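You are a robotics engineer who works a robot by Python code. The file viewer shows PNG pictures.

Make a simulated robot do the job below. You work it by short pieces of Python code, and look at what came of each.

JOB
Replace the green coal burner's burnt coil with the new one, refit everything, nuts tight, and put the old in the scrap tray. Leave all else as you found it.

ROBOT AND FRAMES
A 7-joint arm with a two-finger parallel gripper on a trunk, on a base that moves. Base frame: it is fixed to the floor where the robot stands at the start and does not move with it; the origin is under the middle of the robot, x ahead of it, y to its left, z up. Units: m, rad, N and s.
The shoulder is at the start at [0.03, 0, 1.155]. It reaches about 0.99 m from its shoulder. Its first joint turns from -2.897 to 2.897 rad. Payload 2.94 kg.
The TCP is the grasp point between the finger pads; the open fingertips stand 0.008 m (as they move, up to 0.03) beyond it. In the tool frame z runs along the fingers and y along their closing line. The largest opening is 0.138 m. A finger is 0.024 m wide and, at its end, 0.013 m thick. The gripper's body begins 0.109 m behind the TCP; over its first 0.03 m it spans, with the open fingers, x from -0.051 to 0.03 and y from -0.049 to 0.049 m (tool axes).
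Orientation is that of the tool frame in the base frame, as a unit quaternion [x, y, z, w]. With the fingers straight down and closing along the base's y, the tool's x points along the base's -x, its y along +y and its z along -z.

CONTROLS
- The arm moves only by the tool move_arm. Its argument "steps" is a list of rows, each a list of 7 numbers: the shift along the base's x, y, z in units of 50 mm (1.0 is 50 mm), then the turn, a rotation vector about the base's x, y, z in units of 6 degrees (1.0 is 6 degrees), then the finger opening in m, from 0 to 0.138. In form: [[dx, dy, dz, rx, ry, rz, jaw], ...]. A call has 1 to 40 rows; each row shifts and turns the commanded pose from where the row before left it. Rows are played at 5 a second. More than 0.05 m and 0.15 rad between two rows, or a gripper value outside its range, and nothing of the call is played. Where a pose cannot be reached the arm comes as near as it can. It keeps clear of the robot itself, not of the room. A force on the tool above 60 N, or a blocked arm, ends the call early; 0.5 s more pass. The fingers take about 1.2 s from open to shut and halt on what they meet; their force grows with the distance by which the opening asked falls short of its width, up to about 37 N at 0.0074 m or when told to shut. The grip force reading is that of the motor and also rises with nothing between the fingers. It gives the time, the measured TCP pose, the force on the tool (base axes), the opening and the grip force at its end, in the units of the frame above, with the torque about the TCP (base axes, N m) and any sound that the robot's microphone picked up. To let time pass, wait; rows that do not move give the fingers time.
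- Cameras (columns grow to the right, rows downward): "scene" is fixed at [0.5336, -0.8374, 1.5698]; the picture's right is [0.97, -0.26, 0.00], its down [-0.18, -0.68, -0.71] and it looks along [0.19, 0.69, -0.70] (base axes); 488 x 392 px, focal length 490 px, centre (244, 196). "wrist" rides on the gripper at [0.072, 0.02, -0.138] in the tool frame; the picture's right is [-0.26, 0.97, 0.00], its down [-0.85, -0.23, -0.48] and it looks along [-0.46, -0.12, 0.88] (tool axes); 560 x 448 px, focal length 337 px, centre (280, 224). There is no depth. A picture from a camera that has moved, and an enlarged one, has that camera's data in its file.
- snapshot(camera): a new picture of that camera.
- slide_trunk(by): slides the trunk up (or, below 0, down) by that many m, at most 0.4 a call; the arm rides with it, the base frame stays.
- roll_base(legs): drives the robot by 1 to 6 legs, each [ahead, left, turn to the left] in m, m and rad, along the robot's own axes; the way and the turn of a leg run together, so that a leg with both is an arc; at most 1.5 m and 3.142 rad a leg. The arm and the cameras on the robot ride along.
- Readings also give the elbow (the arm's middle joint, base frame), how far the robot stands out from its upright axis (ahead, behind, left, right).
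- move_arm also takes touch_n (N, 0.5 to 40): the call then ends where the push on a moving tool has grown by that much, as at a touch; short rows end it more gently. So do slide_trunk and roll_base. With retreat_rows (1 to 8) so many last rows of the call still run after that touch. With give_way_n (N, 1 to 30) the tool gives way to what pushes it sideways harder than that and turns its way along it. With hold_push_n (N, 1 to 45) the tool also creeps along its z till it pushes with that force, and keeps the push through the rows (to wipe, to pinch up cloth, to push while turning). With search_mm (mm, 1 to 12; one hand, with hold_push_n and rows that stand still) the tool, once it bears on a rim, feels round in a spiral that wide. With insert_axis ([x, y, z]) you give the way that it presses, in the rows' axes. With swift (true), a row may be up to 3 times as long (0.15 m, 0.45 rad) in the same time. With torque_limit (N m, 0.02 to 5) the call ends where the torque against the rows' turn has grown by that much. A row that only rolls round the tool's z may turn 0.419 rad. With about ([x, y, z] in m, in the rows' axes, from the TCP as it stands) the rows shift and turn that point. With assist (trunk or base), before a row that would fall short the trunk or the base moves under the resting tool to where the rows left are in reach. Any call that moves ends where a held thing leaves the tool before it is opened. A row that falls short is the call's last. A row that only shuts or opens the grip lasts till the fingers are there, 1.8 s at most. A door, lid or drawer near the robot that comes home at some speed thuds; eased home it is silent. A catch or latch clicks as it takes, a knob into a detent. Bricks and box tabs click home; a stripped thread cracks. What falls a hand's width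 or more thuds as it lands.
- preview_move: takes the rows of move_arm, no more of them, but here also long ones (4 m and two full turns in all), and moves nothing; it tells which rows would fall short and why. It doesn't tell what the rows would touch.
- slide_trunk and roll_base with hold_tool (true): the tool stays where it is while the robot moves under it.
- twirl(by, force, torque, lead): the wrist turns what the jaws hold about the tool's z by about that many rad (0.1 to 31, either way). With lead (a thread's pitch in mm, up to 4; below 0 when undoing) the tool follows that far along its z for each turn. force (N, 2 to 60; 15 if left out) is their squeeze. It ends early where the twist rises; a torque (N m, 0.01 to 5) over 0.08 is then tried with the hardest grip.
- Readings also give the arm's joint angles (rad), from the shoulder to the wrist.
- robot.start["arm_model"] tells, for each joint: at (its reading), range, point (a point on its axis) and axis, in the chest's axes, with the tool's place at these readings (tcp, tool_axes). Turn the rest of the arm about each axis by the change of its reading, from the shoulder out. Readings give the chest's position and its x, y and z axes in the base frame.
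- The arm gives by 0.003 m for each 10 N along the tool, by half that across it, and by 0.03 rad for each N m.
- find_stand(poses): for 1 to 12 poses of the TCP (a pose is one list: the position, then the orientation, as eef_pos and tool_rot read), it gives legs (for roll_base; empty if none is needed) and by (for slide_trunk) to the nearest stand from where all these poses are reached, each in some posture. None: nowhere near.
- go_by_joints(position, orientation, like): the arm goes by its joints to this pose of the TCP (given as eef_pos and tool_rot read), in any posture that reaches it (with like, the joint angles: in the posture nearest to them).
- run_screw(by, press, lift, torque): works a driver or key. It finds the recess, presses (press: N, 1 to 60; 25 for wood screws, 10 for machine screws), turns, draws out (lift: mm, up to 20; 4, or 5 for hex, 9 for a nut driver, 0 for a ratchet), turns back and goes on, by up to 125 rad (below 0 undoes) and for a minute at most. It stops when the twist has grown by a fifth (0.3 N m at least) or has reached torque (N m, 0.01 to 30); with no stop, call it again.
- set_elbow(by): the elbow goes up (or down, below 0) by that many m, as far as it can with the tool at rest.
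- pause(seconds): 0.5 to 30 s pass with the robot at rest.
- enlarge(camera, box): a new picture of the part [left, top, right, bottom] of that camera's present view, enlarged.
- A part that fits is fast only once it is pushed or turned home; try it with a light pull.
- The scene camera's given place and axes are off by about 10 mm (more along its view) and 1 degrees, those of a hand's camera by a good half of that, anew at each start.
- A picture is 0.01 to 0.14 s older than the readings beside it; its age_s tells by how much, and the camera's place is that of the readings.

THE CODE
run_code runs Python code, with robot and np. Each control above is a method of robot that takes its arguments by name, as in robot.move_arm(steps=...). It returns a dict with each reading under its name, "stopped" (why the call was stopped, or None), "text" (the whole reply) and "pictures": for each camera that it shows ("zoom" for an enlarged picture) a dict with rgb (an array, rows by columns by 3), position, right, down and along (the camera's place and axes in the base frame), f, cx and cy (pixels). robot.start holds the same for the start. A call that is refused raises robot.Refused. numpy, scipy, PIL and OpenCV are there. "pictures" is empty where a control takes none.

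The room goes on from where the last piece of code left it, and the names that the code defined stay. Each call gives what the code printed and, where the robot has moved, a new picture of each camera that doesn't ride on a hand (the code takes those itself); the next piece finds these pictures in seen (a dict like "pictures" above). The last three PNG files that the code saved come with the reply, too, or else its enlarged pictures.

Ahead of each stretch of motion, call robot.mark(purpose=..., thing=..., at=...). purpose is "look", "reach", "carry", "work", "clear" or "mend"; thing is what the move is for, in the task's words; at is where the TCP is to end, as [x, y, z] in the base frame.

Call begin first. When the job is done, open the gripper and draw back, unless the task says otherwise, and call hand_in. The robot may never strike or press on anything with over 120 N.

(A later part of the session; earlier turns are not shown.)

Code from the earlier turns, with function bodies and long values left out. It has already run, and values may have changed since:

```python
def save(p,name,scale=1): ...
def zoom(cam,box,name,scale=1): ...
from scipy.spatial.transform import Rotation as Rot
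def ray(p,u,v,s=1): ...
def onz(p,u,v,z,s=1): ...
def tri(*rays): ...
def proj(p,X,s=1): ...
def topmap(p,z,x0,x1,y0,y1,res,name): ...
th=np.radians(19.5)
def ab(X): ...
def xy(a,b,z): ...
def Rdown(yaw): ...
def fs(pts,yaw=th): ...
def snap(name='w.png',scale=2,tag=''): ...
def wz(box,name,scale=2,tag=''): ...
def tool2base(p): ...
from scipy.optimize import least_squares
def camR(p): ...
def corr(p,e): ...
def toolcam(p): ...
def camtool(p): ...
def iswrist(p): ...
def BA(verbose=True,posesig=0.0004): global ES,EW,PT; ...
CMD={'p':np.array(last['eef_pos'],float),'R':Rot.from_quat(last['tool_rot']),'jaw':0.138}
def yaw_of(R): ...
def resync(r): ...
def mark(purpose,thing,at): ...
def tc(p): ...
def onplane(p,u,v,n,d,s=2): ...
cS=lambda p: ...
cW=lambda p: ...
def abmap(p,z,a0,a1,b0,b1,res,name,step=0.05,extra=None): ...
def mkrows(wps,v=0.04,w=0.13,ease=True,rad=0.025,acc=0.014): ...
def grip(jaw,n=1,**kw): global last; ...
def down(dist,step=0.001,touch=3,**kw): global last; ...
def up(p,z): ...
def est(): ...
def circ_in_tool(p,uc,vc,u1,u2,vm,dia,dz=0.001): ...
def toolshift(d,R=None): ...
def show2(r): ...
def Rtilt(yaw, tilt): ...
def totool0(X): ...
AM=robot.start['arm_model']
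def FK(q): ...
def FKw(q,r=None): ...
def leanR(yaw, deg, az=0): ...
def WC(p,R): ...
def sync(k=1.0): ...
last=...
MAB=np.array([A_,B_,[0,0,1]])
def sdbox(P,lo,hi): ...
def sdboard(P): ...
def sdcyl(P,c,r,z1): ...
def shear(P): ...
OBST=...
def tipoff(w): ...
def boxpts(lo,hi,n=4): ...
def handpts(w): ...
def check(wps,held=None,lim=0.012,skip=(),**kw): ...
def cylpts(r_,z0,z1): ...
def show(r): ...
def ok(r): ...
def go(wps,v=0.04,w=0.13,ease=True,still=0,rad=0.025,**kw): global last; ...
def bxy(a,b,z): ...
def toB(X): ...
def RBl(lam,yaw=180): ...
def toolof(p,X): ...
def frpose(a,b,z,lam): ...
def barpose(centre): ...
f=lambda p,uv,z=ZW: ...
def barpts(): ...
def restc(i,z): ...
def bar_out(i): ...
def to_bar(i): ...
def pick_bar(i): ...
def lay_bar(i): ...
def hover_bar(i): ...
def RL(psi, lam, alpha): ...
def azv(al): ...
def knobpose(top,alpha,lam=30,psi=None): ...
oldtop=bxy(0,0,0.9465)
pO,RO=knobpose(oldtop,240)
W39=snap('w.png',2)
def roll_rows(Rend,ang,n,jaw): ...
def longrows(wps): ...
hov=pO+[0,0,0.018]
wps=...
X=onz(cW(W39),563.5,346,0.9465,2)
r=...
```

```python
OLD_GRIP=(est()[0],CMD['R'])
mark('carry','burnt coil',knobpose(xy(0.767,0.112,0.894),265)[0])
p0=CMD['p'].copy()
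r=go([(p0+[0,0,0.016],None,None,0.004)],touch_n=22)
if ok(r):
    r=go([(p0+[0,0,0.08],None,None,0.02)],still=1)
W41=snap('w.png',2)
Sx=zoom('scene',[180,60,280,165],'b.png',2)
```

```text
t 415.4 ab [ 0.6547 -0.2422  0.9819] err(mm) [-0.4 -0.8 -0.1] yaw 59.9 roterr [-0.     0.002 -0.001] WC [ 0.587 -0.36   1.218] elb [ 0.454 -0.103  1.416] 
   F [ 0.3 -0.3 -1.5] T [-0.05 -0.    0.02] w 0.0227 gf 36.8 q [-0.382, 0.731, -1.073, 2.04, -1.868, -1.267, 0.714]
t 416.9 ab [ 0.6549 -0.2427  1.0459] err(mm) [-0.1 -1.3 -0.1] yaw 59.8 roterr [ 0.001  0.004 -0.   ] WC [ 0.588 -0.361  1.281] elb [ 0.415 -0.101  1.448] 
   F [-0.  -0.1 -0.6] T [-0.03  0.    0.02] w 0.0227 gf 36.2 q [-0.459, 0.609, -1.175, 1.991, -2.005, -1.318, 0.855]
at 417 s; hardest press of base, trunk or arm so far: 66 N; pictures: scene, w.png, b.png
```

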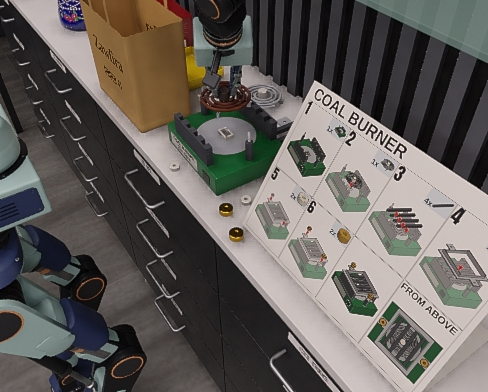

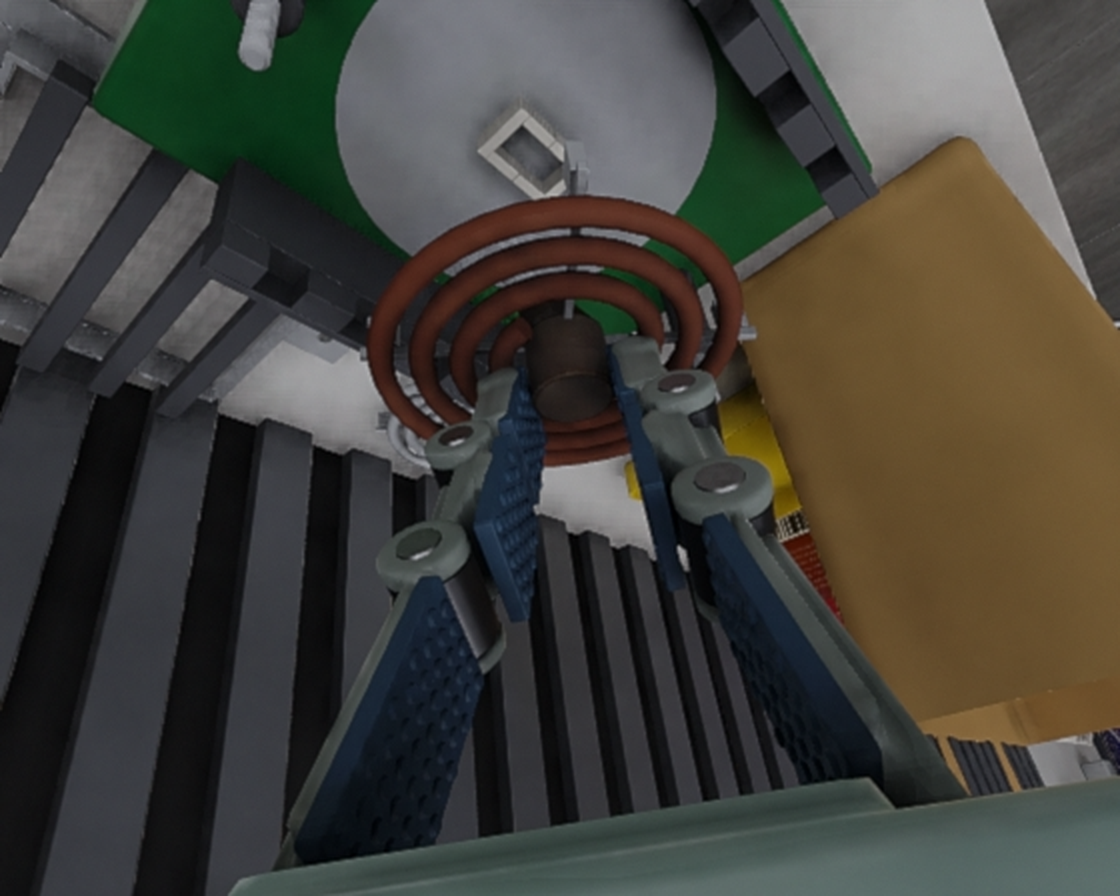

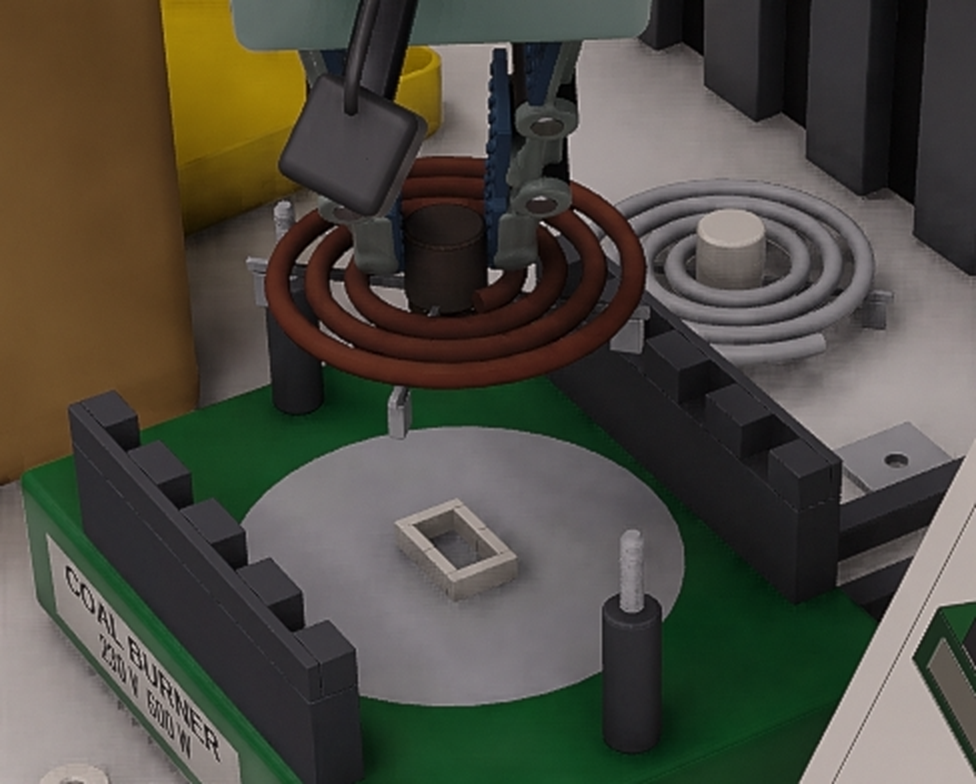

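```python
Ssock=zoom('scene',[212,120,242,144],'a.png',2)
W41a=wz([215,35,315,115],'b.png')
LO=np.array(AM['range'])[:,0];HI=np.array(AM['range'])[:,1]
def IK(p,R,q0,elbow=None,wq=0.002):
    R=R.as_matrix()
    def res(q):
        pts,_,pp,RR=FKw(q)
        e=list((pp-p)*10)+list(Rot.from_matrix(RR@R.T).as_rotvec())+list((q-q0)*wq)
        if elbow is not None: e+=[(ab(pts[3])[1]-elbow)*0.1]
        return e
    s=least_squares(res,np.clip(q0,LO+1e-3,HI-1e-3),bounds=(LO,HI)); return s.x,np.linalg.norm(s.fun[:6])
OLDP=np.array([RO.inv().apply(oldtop+np.array([0.06*np.cos(t),0.06*np.sin(t),z])-pO) for t in np.linspace(0,2*np.pi,16,endpoint=False) for z in (-0.034,-0.014)]+[RO.inv().apply(oldtop+np.array([0,0,-0.034])-pO)])
OBST.pop('oldcoil',None)
def armclear(q,held=None,w=0.022):
    pts,_,p,R=FKw(q); H=handpts(w)
    if held is not None: H['held']=(held,0)
    out={}
    W={k:((P@R.T+p)@MAB.T,r_) for k,(P,r_) in H.items()}
    W['fore']=(np.array([pts[3]+(pts[5]-pts[3])*t for t in np.linspace(0,1,15)])@MAB.T,0.04)
    for k,(Q,r_) in W.items():
        for o,fn in OBST.items(): out[(k,o)]=fn(Q).min()-r_
    return out,p,R
def jointpath(q0,q1,held=None,n=30):
    best={};P=[]
    for t in np.linspace(0,1,n):
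        o,p,R=armclear(q0+(q1-q0)*t,held); P.append(p)
        for k,v in o.items(): best[k]=min(best.get(k,9),v)
    P=np.array(P); d=P-P[0]; L=P[-1]-P[0]; s=np.clip(d@L/max(L@L,1e-9),0,1)
    dev=np.linalg.norm(d-s[:,None]*L,axis=1).max()
    return best,dev,min(P[0,2],P[-1,2])-P[:,2].min(),P
qc=np.array(last['joint angles'])
res_=[]
for a in (0.60,0.65,0.70):
  for b in (-0.26,-0.2):
    for z in (1.05,1.09):
      for al in (200,240):
        R=RL(al-180,30,al); p=xy(a,b,z)
        q1,e=IK(p,R,np.array([0.5,0.5,0.3,2.0,0.3,0.9,-0.8]),elbow=-0.29)
        best,dev,sink,P=jointpath(qc,q1,OLDP,16)
        k=min(best,key=best.get); res_.append((best[k],a,b,z,al,k,dev,sink,e,q1))
res_.sort(key=lambda x:-x[0])
for x in res_[:12]: print('%.3f'%x[0],x[1:6],'dev %.3f sink %.3f e %.4f'%x[6:9],np.round(x[9],2))
```

```text
0.002 (0.6, -0.2, 1.05, 200, ('body', 'shelf')) dev 0.196 sink 0.000 e 0.0000 [-1.21 -0.34 -1.35  2.45 -0.19  0.31 -0.39]
-0.000 (0.7, -0.26, 1.09, 200, ('held', 'bwall')) dev 0.165 sink 0.017 e 0.0000 [ 1.34  0.32  1.13  2.06  0.03  0.51 -0.67]
-0.001 (0.6, -0.2, 1.09, 200, ('body', 'shelf')) dev 0.203 sink 0.000 e 0.0000 [-1.01 -0.38 -1.11  2.4  -0.2   0.45 -0.35]
-0.004 (0.7, -0.2, 1.09, 200, ('held', 'bwall')) dev 0.161 sink 0.031 e 0.0000 [ 1.34  0.34  1.3   2.11 -0.2   0.46 -0.34]
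-0.004 (0.7, -0.26, 1.05, 200, ('held', 'board')) dev 0.156 sink 0.021 e 0.0000 [ 1.15  0.35  0.92  2.11  0.13  0.4  -0.79]
-0.005 (0.6, -0.26, 1.09, 200, ('body', 'shelf')) dev 0.238 sink 0.000 e 0.0000 [-0.99 -0.37 -1.28  2.33 -0.05  0.5  -0.67]
-0.005 (0.7, -0.2, 1.05, 200, ('held', 'bwall')) dev 0.146 sink 0.031 e 0.0000 [ 1.16  0.36  1.09  2.16 -0.17  0.35 -0.38]
-0.007 (0.65, -0.26, 1.09, 200, ('held', 'bwall')) dev 0.178 sink 0.034 e 0.0000 [ 1.76  0.32  1.51  2.2  -0.01  0.5  -0.67]
-0.008 (0.65, -0.2, 1.05, 200, ('held', 'bwall')) dev 0.134 sink 0.042 e 0.0000 [ 1.52  0.32  1.41  2.31 -0.18  0.32 -0.38]
-0.008 (0.65, -0.26, 1.05, 200, ('held', 'board')) dev 0.169 sink 0.026 e 0.0000 [ 1.52  0.31  1.24  2.25  0.11  0.38 -0.81]
-0.009 (0.6, -0.26, 1.05, 200, ('held', 'bwall')) dev 0.156 sink 0.048 e 0.0000 [ 1.95  0.34  1.62  2.39  0.04  0.37 -0.79]
-0.011 (0.7, -0.2, 1.09, 240, ('held', 'board')) dev 0.241 sink 0.029 e 0.0000 [ 0.97  0.4   0.78  1.86  0.3   0.87 -1.48]
at 417 s; hardest press of base, trunk or arm so far: 66 N; pictures: a.png, b.png
```

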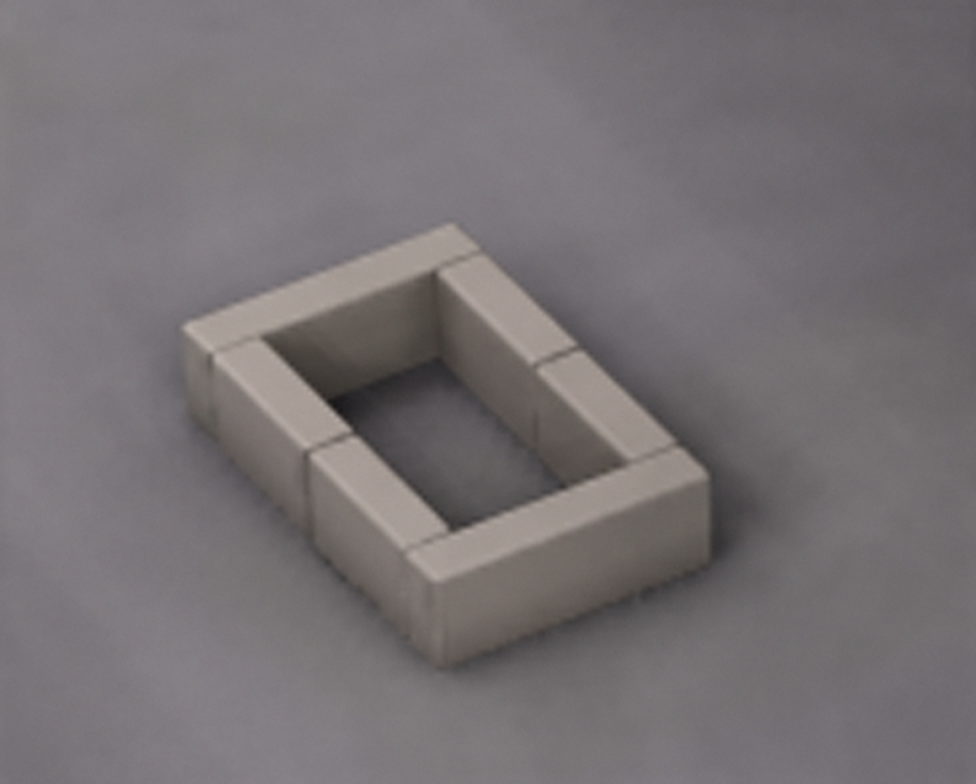

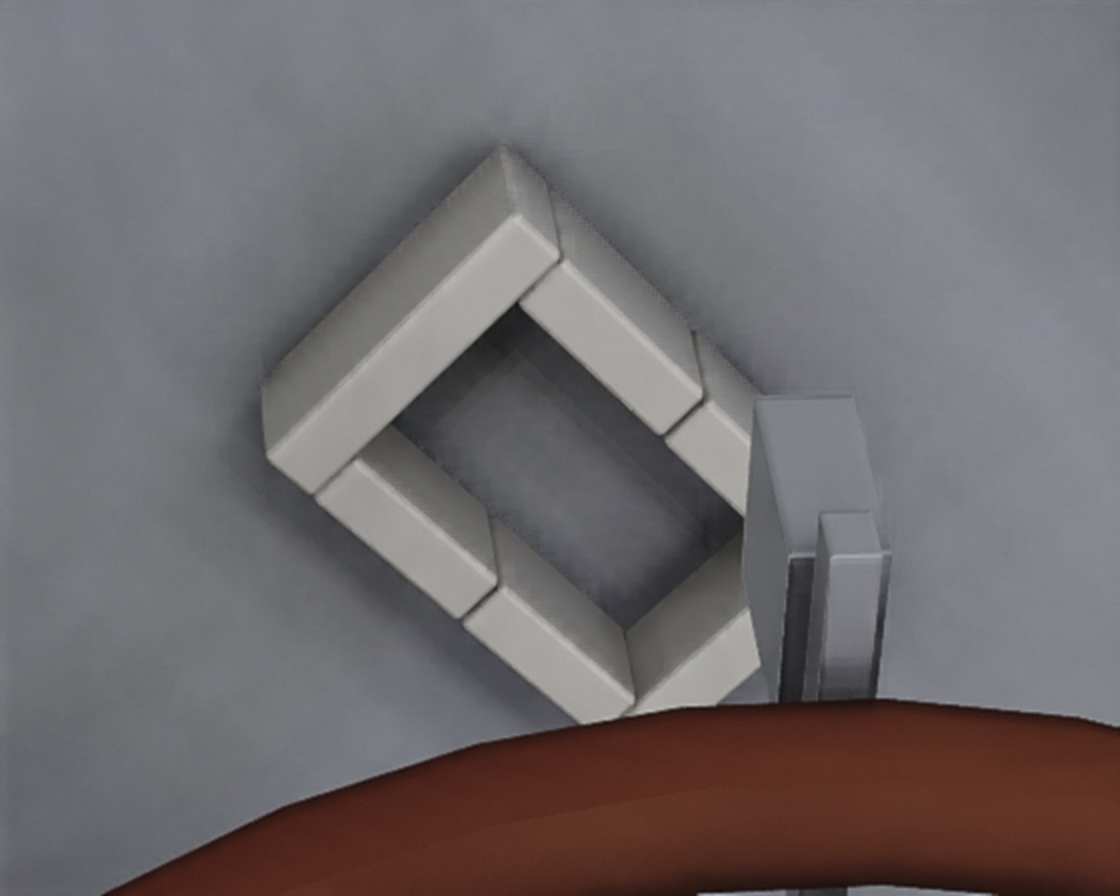

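```python
from scipy.optimize import minimize
f3=lambda uv: np.round(toB(onz(cS(Ssock),*uv,0.9205,2))[:2]*1000,1)
print('socket z',[tri(ray(cS(Ssock),*a,2),ray(cW(W41a),*b,2)) for a,b in [((440,582),(517,214)),((710,471),(268,457))]], 'foot',tri(ray(cS(Ssock),442,667,2),(onz(cS(Ssock),440,582,0.9205,2),np.array([0,0,1.]))))
print('outer',[f3(u) for u in [(440,582),(710,471),(453,224),(182,328)]],'inner',[f3(u) for u in [(450,533),(626,461),(438,270),(261,338)]])
RT=RL(45,30,225); pT=xy(0.675,-0.225,1.05)
qT,e=IK(pT,RT,np.array([0.6,0.5,0.4,2.0,0.3,0.8,-1.0]),elbow=-0.30); print(qT,e,ab(FKw(qT)[0][3]))
def cost(qs):
    c=0
    for q0,q1 in ((qc,qs),(qs,qT)):
        best,dev,sink,P=jointpath(q0,q1,OLDP,7)
        c+=np.linalg.norm(np.diff(P,axis=0),axis=1).sum()+0.02*np.linalg.norm(q1-q0)**2/2+sum(30*max(0,0.033-v) for v in best.values())+dev*0.5
    return c
qs0,e=IK(xy(0.68,-0.24,1.09),RL(50,40,190),np.array([0.3,0.3,0.0,2.3,-1.0,0.0,0.0]))
print(qs0,cost(qs0))
s=minimize(cost,qs0,method='Powell',options=dict(maxfev=1200,xtol=1e-2,ftol=1e-3))
qS=s.x; print(qS,s.fun)
for q0,q1 in ((qc,qS),(qS,qT)):
    best,dev,sink,P=jointpath(q0,q1,OLDP,25); print({k:round(v*1000) for k,v in best.items() if v<0.045},dev,sink); print(np.round(P[::4]@MAB.T,3))
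pts,_,p,R=FKw(qS); print('tool dir',ab(R[:,2]),'elbow',ab(pts[3]),'WC',ab(pts[5]))
```

```text
socket z [(array([ 0.6954, -0.0168,  0.9196]), [0.0003, 0.0003]), (array([ 0.7155, -0.0104,  0.9202]), [0.0001, 0.0001])] foot (array([ 0.6954, -0.018 ,  0.9134]), [0.0, 0.0])
outer [array([ -9.4, -15.4]), array([ 12. , -14.7]), array([11.5, 18.3]), array([-10. ,  18.1])] inner [array([ -6.1, -11.2]), array([  7.8, -10.7]), array([ 8. , 14.4]), array([-6. , 14.2])]
[ 1.1659  0.3815  0.914   2.0687  0.2938  0.6124 -1.3412] 7.974744208030134e-06 [ 0.2912 -0.2982  1.4865]
[ 0.2755  0.0282 -0.0476  2.3186 -2.0243 -0.3552  0.9515] 4.538102526558581
[ 0.1997 -0.1678 -0.0504  2.3482 -1.4124 -0.3147  0.8057] 2.3806512509549216
{('knuckle', 'shelf'): 33, ('body', 'shelf'): 37, ('block', 'shelf'): 35, ('held', 'fwall'): 34, ('held', 'bwall'): 34, ('held', 'studA'): 32, ('held', 'studB'): 31} 0.04644337769600065 0.0
[[ 0.655 -0.242  1.047]
 [ 0.685 -0.234  1.056]
 [ 0.709 -0.226  1.079]
 [ 0.725 -0.221  1.111]
 [ 0.731 -0.217  1.148]
 [ 0.726 -0.215  1.183]
 [ 0.711 -0.215  1.212]]
{('finger', 'studA'): 44, ('knuckle', 'shelf'): 33, ('body', 'shelf'): 36, ('block', 'shelf'): 32, ('held', 'board'): 33, ('held', 'fwall'): 36, ('held', 'bwall'): 12, ('held', 'studA'): 7, ('held', 'studB'): 21} 0.103284994119384 0.01422036148073591
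[[ 0.711 -0.215  1.212]
 [ 0.729 -0.265  1.186]
 [ 0.728 -0.304  1.146]
 [ 0.712 -0.322  1.099]
 [ 0.692 -0.312  1.057]
 [ 0.677 -0.276  1.036]
 [ 0.675 -0.225  1.05 ]]
tool dir [ 0.8597  0.0937 -0.5021] elbow [ 0.1808 -0.1633  1.5209] WC [ 0.4774 -0.24    1.3484]
at 417 s; hardest press of base, trunk or arm so far: 66 N; pictures: none, as the robot has not moved
```

```python
sync(0.6)
RS=RL(60,42,188); pS=xy(0.67,-0.235,1.085)
CMD['w']=0.022
wps=[(pS,RS)]
_=check(wps,OLDP,lim=0.04)
r=go(wps)
qc=np.array(last['joint angles'])
res_=[]
for a in (0.66,0.69):
  for z in (1.06,1.085):
    for lam,al in ((42,188),(32,185),(25,185),(25,200),(18,200)):
      for eb in (-0.26,-0.30):
        R=RL(60,lam,al); p=xy(a,-0.225,z)
        q1,e=IK(p,R,np.array([0.9,0.3,0.7,2.3,-0.9,0.4,0.0]),elbow=eb)
        best,dev,sink,P=jointpath(qc,q1,OLDP,12)
        k=min(best,key=best.get); res_.append((best[k],a,z,lam,al,eb,k,dev,sink,e,q1))
res_.sort(key=lambda x:-x[0])
for x in res_[:20]: print('%.3f'%x[0],x[1:7],'dev %.3f sink %.3f e %.4f'%x[7:10],np.round(x[10],2))
```

```text
5 rows; {'held-fwall': (35, 0), 'held-bwall': (37, 0), 'held-studA': (33, 0), 'held-studB': (33, 0)} | every row is in reach
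t 418.4 ab [ 0.6707 -0.235   1.0847] err(mm) [ 0.7  0.  -0.3] yaw 67.5 roterr [-0.002  0.005 -0.004] WC [ 0.491 -0.26   1.288] elb [ 0.276 -0.094  1.505] 
   F [ 0.9 -0.4 -1. ] T [0.04 0.02 0.04] w 0.0227 gf 36.9 q [-1.203, 0.267, -1.625, 2.386, -1.635, -0.576, 0.48]
0.051 (0.66, 1.085, 42, 188, -0.26, ('held', 'studB')) dev 0.044 sink 0.000 e 0.0001 [-1.24 -0.31 -1.4   2.43 -0.46  0.08 -0.87]
0.051 (0.66, 1.085, 42, 188, -0.3, ('held', 'studB')) dev 0.026 sink 0.000 e 0.0000 [-1.28 -0.38 -1.4   2.43 -1.    0.13 -0.35]
0.017 (0.66, 1.06, 42, 188, -0.26, ('held', 'studB')) dev 0.038 sink 0.038 e 0.0001 [ 2.74 -0.04  2.44  2.46 -1.47 -0.31  0.24]
0.016 (0.66, 1.06, 42, 188, -0.3, ('held', 'studB')) dev 0.039 sink 0.039 e 0.0001 [ 2.86 -0.03  2.57  2.46 -1.47 -0.31  0.24]
0.012 (0.66, 1.085, 32, 185, -0.3, ('held', 'studA')) dev 0.092 sink 0.014 e 0.0001 [ 0.39 -0.01  0.18  2.3   0.49  0.36 -1.69]
0.011 (0.66, 1.085, 32, 185, -0.26, ('held', 'studA')) dev 0.092 sink 0.015 e 0.0001 [ 0.52 -0.01  0.3   2.3   0.49  0.36 -1.69]
-0.007 (0.69, 1.085, 25, 185, -0.26, ('held', 'bwall')) dev 0.098 sink 0.069 e 0.0000 [ 1.27  0.28  1.23  2.1  -0.34  0.53 -0.9 ]
-0.007 (0.66, 1.085, 25, 200, -0.26, ('held', 'bwall')) dev 0.112 sink 0.077 e 0.0000 [ 1.5   0.26  1.36  2.15 -0.06  0.56 -1.2 ]
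-0.008 (0.66, 1.085, 18, 200, -0.26, ('held', 'bwall')) dev 0.113 sink 0.068 e 0.0000 [ 1.28  0.27  1.2   2.05 -0.16  0.71 -1.08]
-0.009 (0.69, 1.085, 18, 200, -0.26, ('held', 'bwall')) dev 0.117 sink 0.057 e 0.0000 [ 1.04  0.3   0.97  1.96 -0.16  0.73 -1.07]
-0.009 (0.69, 1.085, 25, 200, -0.3, ('held', 'bwall')) dev 0.122 sink 0.098 e 0.0000 [ 1.35  0.39  1.3   2.06 -0.31  0.59 -0.98]
-0.009 (0.69, 1.06, 18, 200, -0.26, ('held', 'bwall')) dev 0.107 sink 0.046 e 0.0000 [ 0.95  0.32  0.87  1.99 -0.16  0.66 -1.08]
-0.009 (0.69, 1.06, 42, 188, -0.26, ('held', 'bwall')) dev 0.084 sink 0.079 e 0.0001 [ 1.39  0.25  1.22  2.37 -1.44 -0.04  0.13]
-0.009 (0.69, 1.085, 25, 200, -0.26, ('held', 'bwall')) dev 0.113 sink 0.065 e 0.0000 [ 1.22  0.28  1.1   2.06 -0.05  0.57 -1.2 ]
-0.009 (0.69, 1.06, 25, 185, -0.26, ('held', 'bwall')) dev 0.082 sink 0.053 e 0.0000 [ 1.14  0.29  1.09  2.13 -0.37  0.46 -0.88]
-0.009 (0.69, 1.085, 25, 185, -0.3, ('held', 'bwall')) dev 0.116 sink 0.104 e 0.0000 [ 1.36  0.39  1.39  2.1  -0.59  0.59 -0.7 ]
-0.009 (0.66, 1.06, 32, 185, -0.26, ('held', 'bwall')) dev 0.084 sink 0.073 e 0.0000 [ 1.57  0.26  1.47  2.33 -0.47  0.26 -0.81]
-0.009 (0.69, 1.06, 42, 188, -0.3, ('held', 'bwall')) dev 0.081 sink 0.079 e 0.0003 [ 1.43  0.28  1.27  2.37 -0.98 -0.01 -0.35]
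-0.009 (0.66, 1.06, 25, 200, -0.26, ('held', 'bwall')) dev 0.107 sink 0.060 e 0.0000 [ 1.35  0.26  1.2   2.19 -0.04  0.48 -1.24]
-0.009 (0.66, 1.085, 18, 200, -0.3, ('held', 'bwall')) dev 0.124 sink 0.101 e 0.0000 [ 1.39  0.39  1.37  2.05 -0.37  0.74 -0.9 ]
at 418 s; hardest press of base, trunk or arm so far: 66 N; pictures: scene
```

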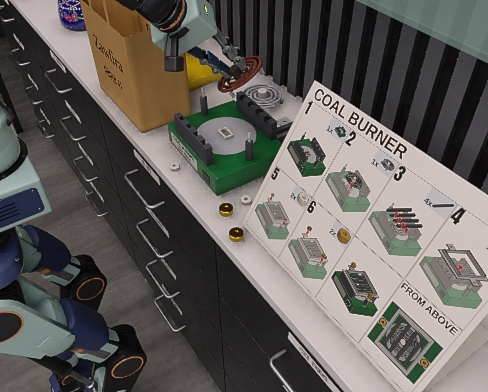

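```python
rng=np.random.default_rng(0); res_=[]
for a in (0.60,0.63,0.66):
  for z in (1.11,1.14,1.17):
    for lam,al in ((30,175),(22,180),(22,165),(14,180)):
      for eb in (-0.21,-0.25):
        R=RL(60,lam,al); p=xy(a,-0.225,z)
        q1,e=IK(p,R,np.array([0.5,0.2,0.3,2.1,-0.4,0.6,-0.8]),elbow=eb)
        if q1[1]<0.02 or abs(q1[0])>1.3: continue
        best,dev,sink,P=jointpath(qc,q1,OLDP,12)
        k=min(best,key=best.get); res_.append((best[k],a,z,lam,al,eb,k,dev,sink,e,q1))
res_.sort(key=lambda x:-x[0])
for x in res_[:20]: print('%.3f'%x[0],x[1:7],'dev %.3f sink %.3f e %.4f'%x[7:10],np.round(x[10],2))
```

```text
0.018 (0.66, 1.11, 14, 180, -0.21, ('held', 'board')) dev 0.113 sink 0.010 e 0.0000 [ 0.84  0.13  0.76  1.98 -0.09  0.82 -1.11]
0.010 (0.66, 1.14, 14, 180, -0.21, ('held', 'board')) dev 0.121 sink 0.000 e 0.0000 [ 1.01  0.11  0.93  1.93 -0.08  0.91 -1.11]
0.003 (0.66, 1.17, 14, 180, -0.21, ('held', 'board')) dev 0.130 sink 0.000 e 0.0000 [ 1.2   0.1   1.13  1.86 -0.07  0.99 -1.11]
-0.002 (0.66, 1.11, 14, 180, -0.25, ('held', 'bwall')) dev 0.106 sink 0.045 e 0.0000 [ 1.22  0.24  1.21  1.98 -0.28  0.85 -0.94]
at 418 s; hardest press of base, trunk or arm so far: 66 N; pictures: none, as the robot has not moved
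```

```python
PSET=[('held','board'),('held','bwall'),('held','fwall'),('held','studA'),('held','studB'),('held','bag'),('held','handles'),('held','shelf')]
def cost1(q1):
    best,dev,sink,P=jointpath(qc,q1,OLDP,9)
    c=np.linalg.norm(np.diff(P,axis=0),axis=1).sum()+np.linalg.norm(P[-1]-xy(0.69,-0.21,1.04))+dev+sum(30*max(0,0.05-v) for v in best.values())
    c+=10*(max(0,0.12-q1[1])+max(0,0.45-q1[5])+max(0,abs(q1[4])-0.8)+max(0,abs(q1[0]-0.4)-0.5)+max(0,abs(q1[2]-0.3)-0.5))+0.05*abs(q1[6]+q1[4]+1.3)
    return c
import time; t0=time.time()
bestc=None
for q0 in ([0.3,0.15,0.4,2.1,-0.3,0.6,-1.0],[0.1,0.13,0.3,1.9,-0.6,0.9,-0.7]):
    s=minimize(cost1,np.array(q0),method='Nelder-Mead',options=dict(maxfev=500,initial_simplex=np.array([q0]+[np.array(q0)+0.15*np.eye(7)[i] for i in range(7)])))
    print(s.fun,s.x,time.time()-t0)
    if bestc is None or s.fun<bestc.fun: bestc=s
qT=bestc.x
best,dev,sink,P=jointpath(qc,qT,OLDP,25); print({k:round(v*1000) for k,v in best.items() if v<0.07},dev,sink); print(np.round(P[::4]@MAB.T,3))
pts,_,p,R=FKw(qT); print('tool dir',ab(R[:,2]),'yaw',np.degrees(yaw_of(Rot.from_matrix(R))-th),'elbow',ab(pts[3]),'WC',ab(pts[5]))
```

```text
0.7283816849861524 [-0.1     0.1301 -0.1024  2.1309 -0.4115  0.4877 -0.3634] 44.293652057647705
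0.6346770951523685 [ 0.0247  0.1322  0.3513  1.9729 -0.4749  1.2788 -0.8644] 90.62357926368713
{('body', 'shelf'): 50, ('body', 'vases'): 67, ('body', 'handles'): 69, ('block', 'shelf'): 66, ('block', 'handles'): 50, ('link7', 'shelf'): 58, ('WC', 'shelf'): 68, ('held', 'fwall'): 62, ('held', 'bwall'): 45, ('held', 'studA'): 47, ('held', 'studB'): 62, ('fore', 'shelf'): 68} 0.07504051813112647 1.1011671159133485e-05
[[ 0.671 -0.235  1.085]
 [ 0.711 -0.264  1.086]
 [ 0.728 -0.281  1.088]
 [ 0.72  -0.281  1.09 ]
 [ 0.69  -0.262  1.091]
 [ 0.64  -0.224  1.1  ]
 [ 0.576 -0.17   1.121]]
tool dir [-0.0471 -0.4335 -0.8999] yaw 78.38690501133743 elbow [ 0.2868 -0.1578  1.5123] WC [ 0.5887 -0.0523  1.3661]
at 418 s; hardest press of base, trunk or arm so far: 66 N; pictures: none, as the robot has not moved
```

```python
pc,Rc=FKw(qc)[2],Rot.from_matrix(FKw(qc)[3])
q=qc.copy()
for eb in np.arange(-0.11,-0.30,-0.02):
    q,e=IK(pc,Rc,q,elbow=eb); print('%.2f'%eb,np.round(q,2),np.round(ab(FKw(q)[0][3]),3),'%.4f'%e)
    if abs(eb+0.15)<1e-6: qtop=q.copy()
res_=[]
for a in (0.66,0.68):
  for z in (1.06,1.085):
    for lam,al in ((30,180),(24,185),(24,200)):
      for eb in (-0.21,-0.24):
        R=RL(65,lam,al); p=xy(a,-0.225,z)
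        q1,e=IK(p,R,np.array([0.5,0.2,0.3,2.1,-0.2,0.5,-0.9]),elbow=eb)
        if q1[1]<0.02 or abs(q1[0])>1.4: continue
        best,dev,sink,P=jointpath(qtop,q1,OLDP,12)
        k=min(best,key=best.get); res_.append((best[k],a,z,lam,al,eb,k,dev,sink,e,q1))
res_.sort(key=lambda x:-x[0])
for x in res_[:10]: print('%.3f'%x[0],x[1:7],'dev %.3f sink %.3f e %.4f'%x[7:10],np.round(x[10],2))
```

```text
-0.11 [-1.21  0.21 -1.61  2.39 -1.66 -0.52  0.49] [ 0.266 -0.11   1.512] 0.0000
-0.13 [-1.23  0.15 -1.6   2.39 -1.7  -0.45  0.5 ] [ 0.257 -0.13   1.516] 0.0000
-0.15 [-1.23  0.09 -1.58  2.39 -1.74 -0.39  0.53] [ 0.25  -0.15   1.518] 0.0000
-0.17 [-1.22  0.02 -1.54  2.39 -1.8  -0.33  0.56] [ 0.243 -0.17   1.52 ] 0.0000
-0.19 [-1.07  0.   -1.38  2.39 -1.82 -0.31  0.58] [ 0.241 -0.176  1.52 ] 0.0001
-0.21 [-0.95  0.   -1.25  2.39 -1.82 -0.31  0.58] [ 0.24  -0.177  1.52 ] 0.0001
-0.23 [-0.83  0.   -1.14  2.39 -1.83 -0.31  0.58] [ 0.24  -0.177  1.52 ] 0.0001
-0.25 [-0.73  0.   -1.03  2.39 -1.83 -0.31  0.58] [ 0.24  -0.177  1.52 ] 0.0001
-0.27 [-0.63  0.   -0.93  2.39 -1.83 -0.31  0.58] [ 0.24  -0.177  1.52 ] 0.0001
-0.29 [-0.53  0.   -0.84  2.39 -1.83 -0.31  0.58] [ 0.24  -0.177  1.52 ] 0.0001
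0.035 (0.68, 1.085, 30, 180, -0.21, ('held', 'studA')) dev 0.066 sink 0.007 e 0.0000 [ 1.2   0.09  1.08  2.22 -0.02  0.36 -1.27]
0.030 (0.68, 1.085, 24, 185, -0.21, ('held', 'studA')) dev 0.088 sink 0.008 e 0.0000 [ 0.87  0.12  0.73  2.12  0.04  0.53 -1.32]
0.025 (0.66, 1.06, 30, 180, -0.21, ('held', 'studA')) dev 0.054 sink 0.003 e 0.0000 [ 1.24  0.09  1.11  2.31  0.    0.27 -1.3 ]
0.024 (0.66, 1.085, 24, 185, -0.21, ('held', 'studA')) dev 0.082 sink 0.009 e 0.0000 [ 1.21  0.09  1.07  2.18  0.06  0.52 -1.35]
0.022 (0.68, 1.06, 30, 180, -0.21, ('held', 'bwall')) dev 0.061 sink 0.003 e 0.0000 [ 0.89  0.12  0.76  2.25 -0.03  0.28 -1.27]
0.019 (0.68, 1.085, 24, 185, -0.24, ('held', 'studA')) dev 0.079 sink 0.024 e 0.0000 [ 1.21  0.2   1.12  2.12 -0.17  0.53 -1.14]
0.019 (0.66, 1.06, 24, 185, -0.21, ('held', 'studA')) dev 0.075 sink 0.005 e 0.0000 [ 0.91  0.12  0.76  2.21  0.06  0.44 -1.36]
0.018 (0.68, 1.06, 24, 185, -0.21, ('held', 'studA')) dev 0.082 sink 0.004 e 0.0000 [ 0.71  0.16  0.57  2.15  0.04  0.45 -1.34]
0.017 (0.68, 1.085, 24, 200, -0.21, ('held', 'board')) dev 0.108 sink 0.015 e 0.0000 [ 0.74  0.14  0.53  2.08  0.27  0.6  -1.57]
0.014 (0.66, 1.085, 24, 200, -0.21, ('held', 'studA')) dev 0.104 sink 0.016 e 0.0000 [ 0.96  0.1   0.73  2.14  0.29  0.6  -1.6 ]
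at 418 s; hardest press of base, trunk or arm so far: 66 N; pictures: none, as the robot has not moved
```

```python
def tcppath(q0,q1,n=9): return np.array([FKw(q0+(q1-q0)*t)[2] for t in np.linspace(0,1,n)])
RT=RL(70,24,180); pT=xy(0.685,-0.215,1.075)
qT,e=IK(pT,RT,np.array([0.5,0.2,0.4,2.1,-0.2,0.5,-1.0]),elbow=-0.215); print(qT,e,ab(FKw(qT)[0][3]),ab(FKw(qT)[0][5]))
mid=xy(0.68,-0.222,1.09)
def cost2(qs):
    P=np.vstack([tcppath(qc,qs,7),tcppath(qs,qT,7)])
    return (np.linalg.norm(P-mid,axis=1)**2).mean()*100+0.01*(np.linalg.norm(qs-qc)**2+np.linalg.norm(qs-qT)**2)/4+3*max(0,0.06-qs[1])
s=minimize(cost2,np.array([-0.9,0.06,-1.1,2.36,-1.4,0.0,0.2]),method='BFGS'); qS=s.x; print(qS,s.fun)
for q0,q1 in ((qc,qS),(qS,qT)):
    best,dev,sink,P=jointpath(q0,q1,OLDP,13); print({k:round(v*1000) for k,v in best.items() if v<0.06},dev,sink); print(np.round(P[::2]@MAB.T,3))
pts,_,p,R=FKw(qS); print('tool dir',ab(R[:,2]),'elbow',ab(pts[3]),'WC',ab(pts[5]))
```

```text
[ 0.852   0.1551  0.7849  2.1259 -0.1421  0.4909 -1.2151] 7.726731612840557e-06 [ 0.2774 -0.2115  1.5117] [ 0.5744 -0.215   1.3235]
[-1.0393  0.06   -0.9429  2.33   -1.2139  0.3385 -0.367 ] 0.07083633308210127
{('held', 'bwall'): 40} 0.022903193994159094 0.004699038934736777
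[[ 0.671 -0.235  1.085]
 [ 0.685 -0.235  1.081]
 [ 0.695 -0.233  1.08 ]
 [ 0.7   -0.23   1.081]
 [ 0.7   -0.226  1.083]
 [ 0.696 -0.22   1.086]
 [ 0.687 -0.213  1.091]]
{('body', 'shelf'): 50, ('block', 'shelf'): 59, ('held', 'fwall'): 53, ('held', 'bwall'): 25, ('held', 'studA'): 56, ('held', 'studB'): 46} 0.02491029489961088 0.016923731110900953
[[ 0.687 -0.213  1.091]
 [ 0.684 -0.224  1.083]
 [ 0.68  -0.231  1.072]
 [ 0.677 -0.233  1.063]
 [ 0.676 -0.23   1.058]
 [ 0.678 -0.224  1.061]
 [ 0.685 -0.215  1.075]]
tool dir [ 0.6064 -0.2948 -0.7384] elbow [ 0.2523 -0.1455  1.5179] WC [ 0.5218 -0.1324  1.2923]
at 418 s; hardest press of base, trunk or arm so far: 66 N; pictures: none, as the robot has not moved
```

```python
def gobj(q):
    global last
    _,_,p,R=FKw(q); R=Rot.from_matrix(R)
    r=robot.go_by_joints(position=[float(x) for x in p],orientation=[float(x) for x in R.as_quat()],like=[float(x) for x in q]); last=r
    CMD['p']=p;CMD['R']=R; show(r); return r
r=gobj(qS)
qc=np.array(last['joint angles'])
RT=RL(70,24,180); pT=xy(0.685,-0.215,1.09)
qT,e=IK(pT,RT,qT,elbow=-0.21); print(qT,e)
best,dev,sink,P=jointpath(qc,qT,OLDP,13); print({k:round(v*1000) for k,v in best.items() if v<0.06},dev,sink)
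```

```text
Traceback (most recent call last):
  File "code86", line 7, in <module>
    r=gobj(qS)
  File "code86", line 5, in gobj
    r=robot.go_by_joints(position=[float(x) for x in p],orientation=[float(x) for x in R.as_quat()],like=[float(x) for x in q]); last=r
Refused: it found no way there; nothing moved
at 418 s; hardest press of base, trunk or arm so far: 66 N; pictures: scene
```

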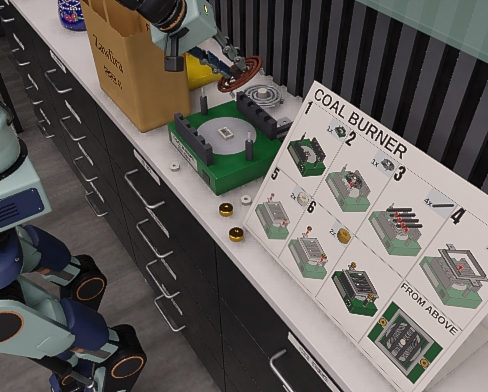

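```python
AXS=np.array(AM['axis'],float);AXS/=np.linalg.norm(AXS,axis=1)[:,None];PTS=np.array(AM['point'],float);AT=np.array(AM['at'])
KS=[np.array([[0,-a[2],a[1]],[a[2],0,-a[0]],[-a[1],a[0],0]]) for a in AXS];K2=[k@k for k in KS];TCP0=np.array(AM['tcp']);TA0=np.array(AM['tool_axes']).T
U_,_,Vt=np.linalg.svd(TA0);TA0=U_@Vt
def FK(q):
    R=np.eye(3);t=np.zeros(3);pts=np.empty((7,3));axs=np.empty((7,3))
    for i in range(7):
        pts[i]=R@PTS[i]+t;axs[i]=R@AXS[i];d=q[i]-AT[i]
        Ri=np.eye(3)+np.sin(d)*KS[i]+(1-np.cos(d))*K2[i]
        t=R@(PTS[i]-Ri@PTS[i])+t;R=R@Ri
    return pts,axs,R@TCP0+t,R@TA0
def rv(M): 
    v=np.array([M[2,1]-M[1,2],M[0,2]-M[2,0],M[1,0]-M[0,1]])/2; s=np.linalg.norm(v)
    return v if s<1e-9 else v/s*np.arctan2(s,(np.trace(M)-1)/2)
def emul(q,poses,par):
    Wi=np.diag(np.exp(-par[:7]));q=np.array(q,float);out=[]
    for p,R in poses:
        for it in range(2):
            pts,axs,pp,RR=FK(q); J=np.vstack([np.cross(axs,pp-pts).T,axs.T]);e=np.concatenate([p-pp,rv(R@RR.T)])
            Jp=Wi@J.T@np.linalg.inv(J@Wi@J.T+1e-7*np.eye(6)); dq=Jp@e
            if it==0:
                u=(q-(LO+HI)/2)/((HI-LO)/2)
                dq=dq+(np.eye(7)-Jp@J)@(Wi@(-par[7]*u**3-par[8]*q*np.array([1,0,1,0,1,0,1])))
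            q=q+dq
        out.append(q.copy())
    return np.array(out)
def seg(p0,R0,p1,R1,n):
    r_=rv(R1@R0.T); return [(p0+(p1-p0)*t,Rot.from_rotvec(r_*t).as_matrix()@R0) for t in np.linspace(0,1,n+1)[1:]]
DATA=[([-0.077,0.208,-0.494,1.798,0.108,1.162,-0.452],[-0.112,0.414,-0.562,1.751,0.246,1.049,0.154],8),
([1.148,0.295,0.876,2.384,-1.037,0.056,-2.452],[0.894,0.274,0.588,2.398,-1.051,-0.037,-2.424],6),
([0.965,0.23,0.766,2.41,-1.166,0.037,-2.218],[0.384,0.222,0.15,2.424,-1.065,-0.098,-2.278],6),
([0.592,0.183,0.478,2.431,-1.997,0.023,-1.272],[0.796,0.264,0.703,2.442,-2.136,0.117,-1.169],6),
([-0.459,0.609,-1.175,1.991,-2.005,-1.318,0.855],[-1.203,0.267,-1.625,2.386,-1.635,-0.576,0.48],8),
([1.054,0.435,1.007,2.283,-1.026,0.36,-2.36],[1.223,0.41,1.203,2.253,-0.86,0.452,-2.517],7),
([1.223,0.41,1.203,2.253,-0.86,0.452,-2.517],[0.932,0.719,0.899,1.817,-1.101,0.412,-2.515],12),
([-0.358,0.749,-1.035,2.051,-1.841,-1.243,0.682],[-0.459,0.609,-1.175,1.991,-2.005,-1.318,0.855],10),
([0.859,0.693,1.237,1.915,-0.757,1.063,-2.901],[1.072,0.625,0.646,2.075,-0.632,0.644,-1.574],20),
([0.745,0.571,0.063,1.998,-0.054,0.574,-0.653],[0.161,0.379,0.269,1.888,-0.122,0.888,0.161],17),
([0.588,0.51,0.819,1.939,-0.499,0.859,-1.089],[0.951,0.618,0.949,2.342,-0.927,0.632,-2.421],19),
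([0.405,0.41,0.576,1.923,-0.297,0.855,-0.209],[0.834,0.682,1.194,1.916,-0.74,1.037,-2.915],20),
([1.086,0.377,0.51,1.747,0.698,1.604,-2.197],[0.41,0.401,0.579,1.925,-0.291,0.86,-0.215],16)]
SEGS=[(np.array(a),np.array(b),seg(*FK(a)[2:],*FK(b)[2:],n)) for a,b,n in DATA]
def resid(par): return np.concatenate([(emul(a,P,par)[-1]-b)[[0,2,4]] for a,b,P in SEGS]+[par[:7]*0.03])
print(np.round(resid(np.zeros(9))[:-7].reshape(-1,3),2).tolist())
s=least_squares(resid,np.zeros(9),loss='soft_l1',f_scale=0.1,max_nfev=25,diff_step=1e-3); PAR=s.x; print(PAR); print(np.round(resid(PAR)[:-7].reshape(-1,3),2).tolist())
```

```text
[[-0.01, -0.01, 0.0], [0.0, 0.0, 0.0], [0.03, 0.03, 0.04], [0.01, 0.01, 0.01], [-0.01, 0.01, -0.02], [0.0, 0.0, -0.0], [0.0, 0.01, -0.01], [0.0, 0.0, -0.0], [-0.04, -0.05, 0.05], [-0.08, -0.1, 0.05], [0.05, 0.06, -0.06], [0.03, 0.06, -0.06], [-0.17, -0.21, 0.11]]
[ 0.2958  0.7159 -0.1274  0.0001 -0.2119 -0.5066 -0.1582  0.0241 -0.0035]
[[0.01, 0.01, -0.0], [-0.01, -0.01, -0.03], [0.04, 0.04, 0.05], [0.0, 0.0, 0.0], [-0.0, 0.0, -0.01], [0.0, 0.01, -0.01], [0.01, 0.01, -0.01], [-0.01, -0.02, 0.01], [-0.0, -0.01, 0.01], [0.02, 0.03, -0.01], [0.02, 0.02, -0.02], [-0.01, -0.01, 0.01], [-0.03, -0.04, 0.02]]
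at 418 s; hardest press of base, trunk or arm so far: 66 N; pictures: none, as the robot has not moved
```

```python
Cc=np.array(last['chest axes']).T; U_,_,Vt=np.linalg.svd(Cc); Cc=U_@Vt; cc=np.array(last['chest position'])
def tochest(p,R): return Cc.T@(np.array(p)-cc),Cc.T@R.as_matrix()
def quick(q0,wl,par=np.zeros(9),step=0.12):
    p,R=FK(q0)[2:]; poses=[]
    for pw,Rw in wl:
        p2,R2=tochest(pw,Rw); n=max(2,int(np.ceil(max(np.linalg.norm(p2-p)/0.03,np.linalg.norm(rv(R2@R.T))/step))))
        poses+=seg(p,R,p2,R2,n); p,R=p2,R2
    return emul(q0,poses,par)
qc=np.array(last['joint angles'])
pP,RP=knobpose(xy(0.73,-0.19,1.005),225,33,45)
rng=np.random.default_rng(1); out=[]
t0=time.time()
for i in range(700):
    w1=(xy(rng.uniform(0.64,0.72),rng.uniform(-0.28,-0.2),rng.uniform(1.06,1.1)),(rng.uniform(30,130),rng.uniform(30,60),rng.uniform(120,190)))
    w2=(xy(rng.uniform(0.64,0.7),rng.uniform(-0.26,-0.2),rng.uniform(1.05,1.09)),(rng.uniform(40,130),rng.uniform(5,25),rng.uniform(120,220)))
    wl=[(w1[0],RL(*w1[1])),(w2[0],RL(*w2[1])),(pP,RP)]
    Q=quick(qc,wl)
    rot=(wl[0][1]*CMD['R'].inv()).magnitude()+(wl[1][1]*wl[0][1].inv()).magnitude()+(RP*wl[1][1].inv()).magnitude()
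    out.append((Q[-1][5]>0 and abs(Q[-1][4])<1.6,rot,ab(FKw(Q[-1])[0][3])[1],np.abs(np.diff(Q,axis=0)).max(),w1,w2,Q[-1]))
good=[o for o in out if o[0]]; print(len(good),time.time()-t0)
good.sort(key=lambda o:o[1])
for o in good[:15]: print('%.2f elb %.3f dq %.2f'%o[1:4],np.round(ab(o[4][0]),3),np.round(o[4][1]),np.round(ab(o[5][0]),3),np.round(o[5][1]),np.round(o[6],2))
```

```text
49 13.39934754371643
1.52 elb -0.288 dq 1.70 [ 0.685 -0.259  1.08 ] [ 60.  49. 161.] [ 0.682 -0.202  1.07 ] [ 43.  15. 171.] [-2.32 -0.45 -2.52  2.    0.49  0.54 -1.48]
1.53 elb -0.422 dq 0.54 [ 0.666 -0.271  1.097] [ 46.  52. 166.] [ 0.683 -0.214  1.057] [ 43.  14. 164.] [-1.87 -0.85 -1.83  2.   -0.63  0.58 -0.54]
1.66 elb -0.327 dq 0.90 [ 0.664 -0.256  1.092] [ 57.  59. 170.] [ 0.678 -0.209  1.081] [ 51.  17. 162.] [-2.12 -0.54 -2.27  2.    0.2   0.5  -1.24]
1.69 elb -0.223 dq 0.39 [ 0.712 -0.2    1.075] [ 60.  53. 154.] [ 0.7   -0.226  1.054] [ 44.  20. 155.] [ 0.35  0.38  0.05  2.    0.86  0.67 -1.77]
1.74 elb -0.143 dq 0.60 [ 0.667 -0.255  1.092] [ 62.  52. 146.] [ 0.658 -0.237  1.057] [ 47.  22. 207.] [-0.25  0.47 -0.68  2.    1.16  0.9  -1.96]
1.74 elb -0.444 dq 0.37 [ 0.699 -0.229  1.095] [ 69.  56. 176.] [ 0.67  -0.219  1.065] [ 42.  17. 150.] [-1.84 -0.95 -1.75  2.   -0.8   0.64 -0.4 ]
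1.76 elb -0.168 dq 0.95 [ 0.69  -0.202  1.073] [ 38.  49. 165.] [ 0.673 -0.203  1.077] [ 46.  18. 127.] [-0.09  0.42 -0.48  2.    1.08  0.82 -1.91]
1.80 elb -0.414 dq 0.32 [ 0.683 -0.25   1.089] [ 34.  58. 151.] [ 0.645 -0.236  1.08 ] [ 42.  23. 157.] [-1.88 -0.82 -1.86  2.   -0.56  0.56 -0.6 ]
1.82 elb -0.440 dq 0.78 [ 0.653 -0.225  1.069] [ 58.  47. 151.] [ 0.675 -0.246  1.08 ] [ 50.   5. 141.] [-1.85 -0.93 -1.76  2.   -0.78  0.63 -0.42]
1.87 elb -0.429 dq 0.75 [ 0.662 -0.208  1.06 ] [ 30.  56. 173.] [ 0.691 -0.218  1.082] [ 49.  17. 156.] [-1.86 -0.88 -1.8   2.   -0.69  0.6  -0.49]
1.90 elb -0.206 dq 0.50 [ 0.684 -0.258  1.065] [ 46.  56. 153.] [ 0.674 -0.216  1.058] [ 62.  21. 151.] [ 0.2   0.38 -0.12  2.    0.93  0.71 -1.82]
1.91 elb -0.349 dq 0.46 [ 0.648 -0.236  1.084] [ 44.  57. 167.] [ 0.646 -0.253  1.054] [ 53.  17. 130.] [-2.04 -0.6  -2.14  2.    0.01  0.49 -1.07]
1.91 elb -0.217 dq 0.51 [ 0.687 -0.237  1.062] [ 52.  52. 151.] [ 0.696 -0.223  1.061] [ 62.  11. 142.] [ 0.29  0.38 -0.02  2.    0.89  0.69 -1.79]
1.94 elb -0.168 dq 0.43 [ 0.678 -0.273  1.082] [ 61.  55. 153.] [ 0.65  -0.208  1.067] [ 42.  10. 158.] [-0.09  0.42 -0.48  2.    1.08  0.82 -1.92]
1.96 elb -0.203 dq 0.75 [ 0.684 -0.265  1.064] [ 37.  49. 164.] [ 0.687 -0.22   1.071] [ 55.  20. 120.] [ 0.18  0.39 -0.16  2.    0.95  0.72 -1.83]
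at 418 s; hardest press of base, trunk or arm so far: 66 N; pictures: none, as the robot has not moved
```

```python
OBST['tray']=lambda P:sdbox(P,[0.675,0.035,0.8],[0.842,0.2,0.886])
OBST['handles']=lambda P:np.minimum(sdbox(P,[0.528,0.003,0.8],[0.542,0.14,1.228]),sdbox(P,[0.66,0.003,0.8],[0.674,0.14,1.228]))
def parts(w,held):
    H=handpts(w)
    if held is not None: H['held']=(held,0)
    names=[];P=[];rr_=[]
    for k,(p_,r_) in H.items(): names+=[k]*len(p_);P.append(p_);rr_+=[r_]*len(p_)
    return np.array(names+['fore']*12+['upper']*6),np.vstack(P),np.array(rr_+[0.04]*12+[0.05]*6)
TF=np.linspace(0,1,12)[:,None];TU=np.linspace(0.4,1,6)[:,None]
def clearQ(Q,w,held,dz=0.0,detail=False):
    names,P,rr_=parts(w,held); A=[]
    for q in Q:
        pts,_,p,R=FK(q); A.append(np.vstack([P@R.T+p,pts[3]+(pts[5]-pts[3])*TF,pts[1]+(pts[3]-pts[1])*TU]))
    A=(np.array(A)@Cc.T+cc+[0,0,dz])@MAB.T; n,m,_=A.shape; out={}
    for o,fn in OBST.items():
        d=fn(A.reshape(-1,3)).reshape(n,m)-rr_
        if detail:
            for k in set(names):
                dd=d[:,names==k].min(axis=1); out[(str(k),o)]=(float(dd.min()),int(dd.argmin()))
        else: out[o]=d.min()
    return out
pZ,RZ=knobpose(xy(0.772,-0.055,0.955),255); pTr,RTr=knobpose(xy(0.767,0.108,0.94),265)
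def wl_of(x): return [(xy(*x[6*i:6*i+3]),RL(*x[6*i+3:6*i+6])) for i in range(3)]+[(pZ,RZ),(pTr,RTr)]
def costp(x,verbose=False):
    wl=wl_of(x); c=0
    Rs=[CMD['R']]+[w[1] for w in wl]; Ps=[CMD['p']]+[w[0] for w in wl]
    c+=sum((Rs[i+1]*Rs[i].inv()).magnitude()*0.3+np.linalg.norm(Ps[i+1]-Ps[i])*1.5 for i in range(len(wl)))
    for par in (np.zeros(9),PAR):
        Q=quick(qc,wl,par); 
        if not(Q[-1][5]>0 and abs(Q[-1][4])<1.6): c+=3
        c+=5*max(0,0.17-Q[:,1].min())+2*max(0,np.abs(np.diff(Q,axis=0)).max()-0.35)+3*max(0,ab(FKw(Q[-1])[0][3])[1]+0.16)
        if verbose: print(np.round(Q[-1],2),'elbow',ab(FKw(Q[-1])[0][3]),'minq2',Q[:,1].min(),'dq',np.abs(np.diff(Q,axis=0)).max(),{k:(round(v[0]*1000),v[1]) for k,v in clearQ(Q,0.022,OLDP,detail=True).items() if v[0]<0.03},len(Q))
    c+=sum(30*max(0,0.022-v) for v in clearQ(Q,0.022,OLDP).values())
    return c
rng=np.random.default_rng(2)
mu=np.array([0.76,-0.24,1.05,75,52,150, 0.70,-0.22,1.04,90,22,160, 0.745,-0.17,1.02,60,34,215.]); sg=np.array([0.03,0.03,0.02,30,8,20]*3)
t0=time.time(); bestx=(9,mu)
for it in range(12):
    X=mu+sg*rng.standard_normal((50,18)); C=np.array([costp(x) for x in X]); o=np.argsort(C)[:10]
    if C[o[0]]<bestx[0]: bestx=(C[o[0]],X[o[0]].copy())
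    mu=X[o].mean(0); sg=0.5*sg+0.6*X[o].std(0)
    print(it,round(C[o[0]],2),round(C[o].mean(),2),round(time.time()-t0))
    if time.time()-t0>100: break
print(np.round(mu,3).reshape(3,6)); print(costp(mu,True))
```

```text
0 3.41 4.65 5
1 3.54 4.42 9
2 3.75 4.28 14
3 3.16 3.76 21
4 3.09 3.57 27
5 2.93 3.51 32
6 2.91 3.52 37
7 3.14 3.38 42
8 2.95 3.38 46
9 2.5 3.14 51
10 2.58 3.05 55
11 2.04 2.81 60
[[  0.719  -0.226   1.056  71.675  55.484 157.146]
 [  0.744  -0.22    1.043  21.72   37.165 141.768]
 [  0.804  -0.138   1.012  51.608  36.422 204.884]]
[ 0.29  0.95  0.85  1.51 -0.25  0.71 -1.08] elbow [ 0.5076 -0.2332  1.3496] minq2 0.30829956190267166 dq 0.31999045694473716 {('fore', 'shelf'): (14, 26), ('WC', 'shelf'): (29, 20), ('held', 'base'): (18, 23), ('held', 'bwall'): (-1, 14), ('held', 'tray'): (20, 29)} 30
[ 0.19  0.87  0.66  1.51  0.01  0.7  -1.26] elbow [ 0.4992 -0.2034  1.3697] minq2 0.2846721537630927 dq 0.3221260022894354 {('fore', 'shelf'): (9, 26), ('WC', 'shelf'): (29, 20), ('fore', 'vases'): (27, 23), ('held', 'base'): (18, 23), ('held', 'bwall'): (-1, 14), ('held', 'tray'): (20, 29)} 30
2.7844605351875344
at 418 s; hardest press of base, trunk or arm so far: 66 N; pictures: none, as the robot has not moved
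```

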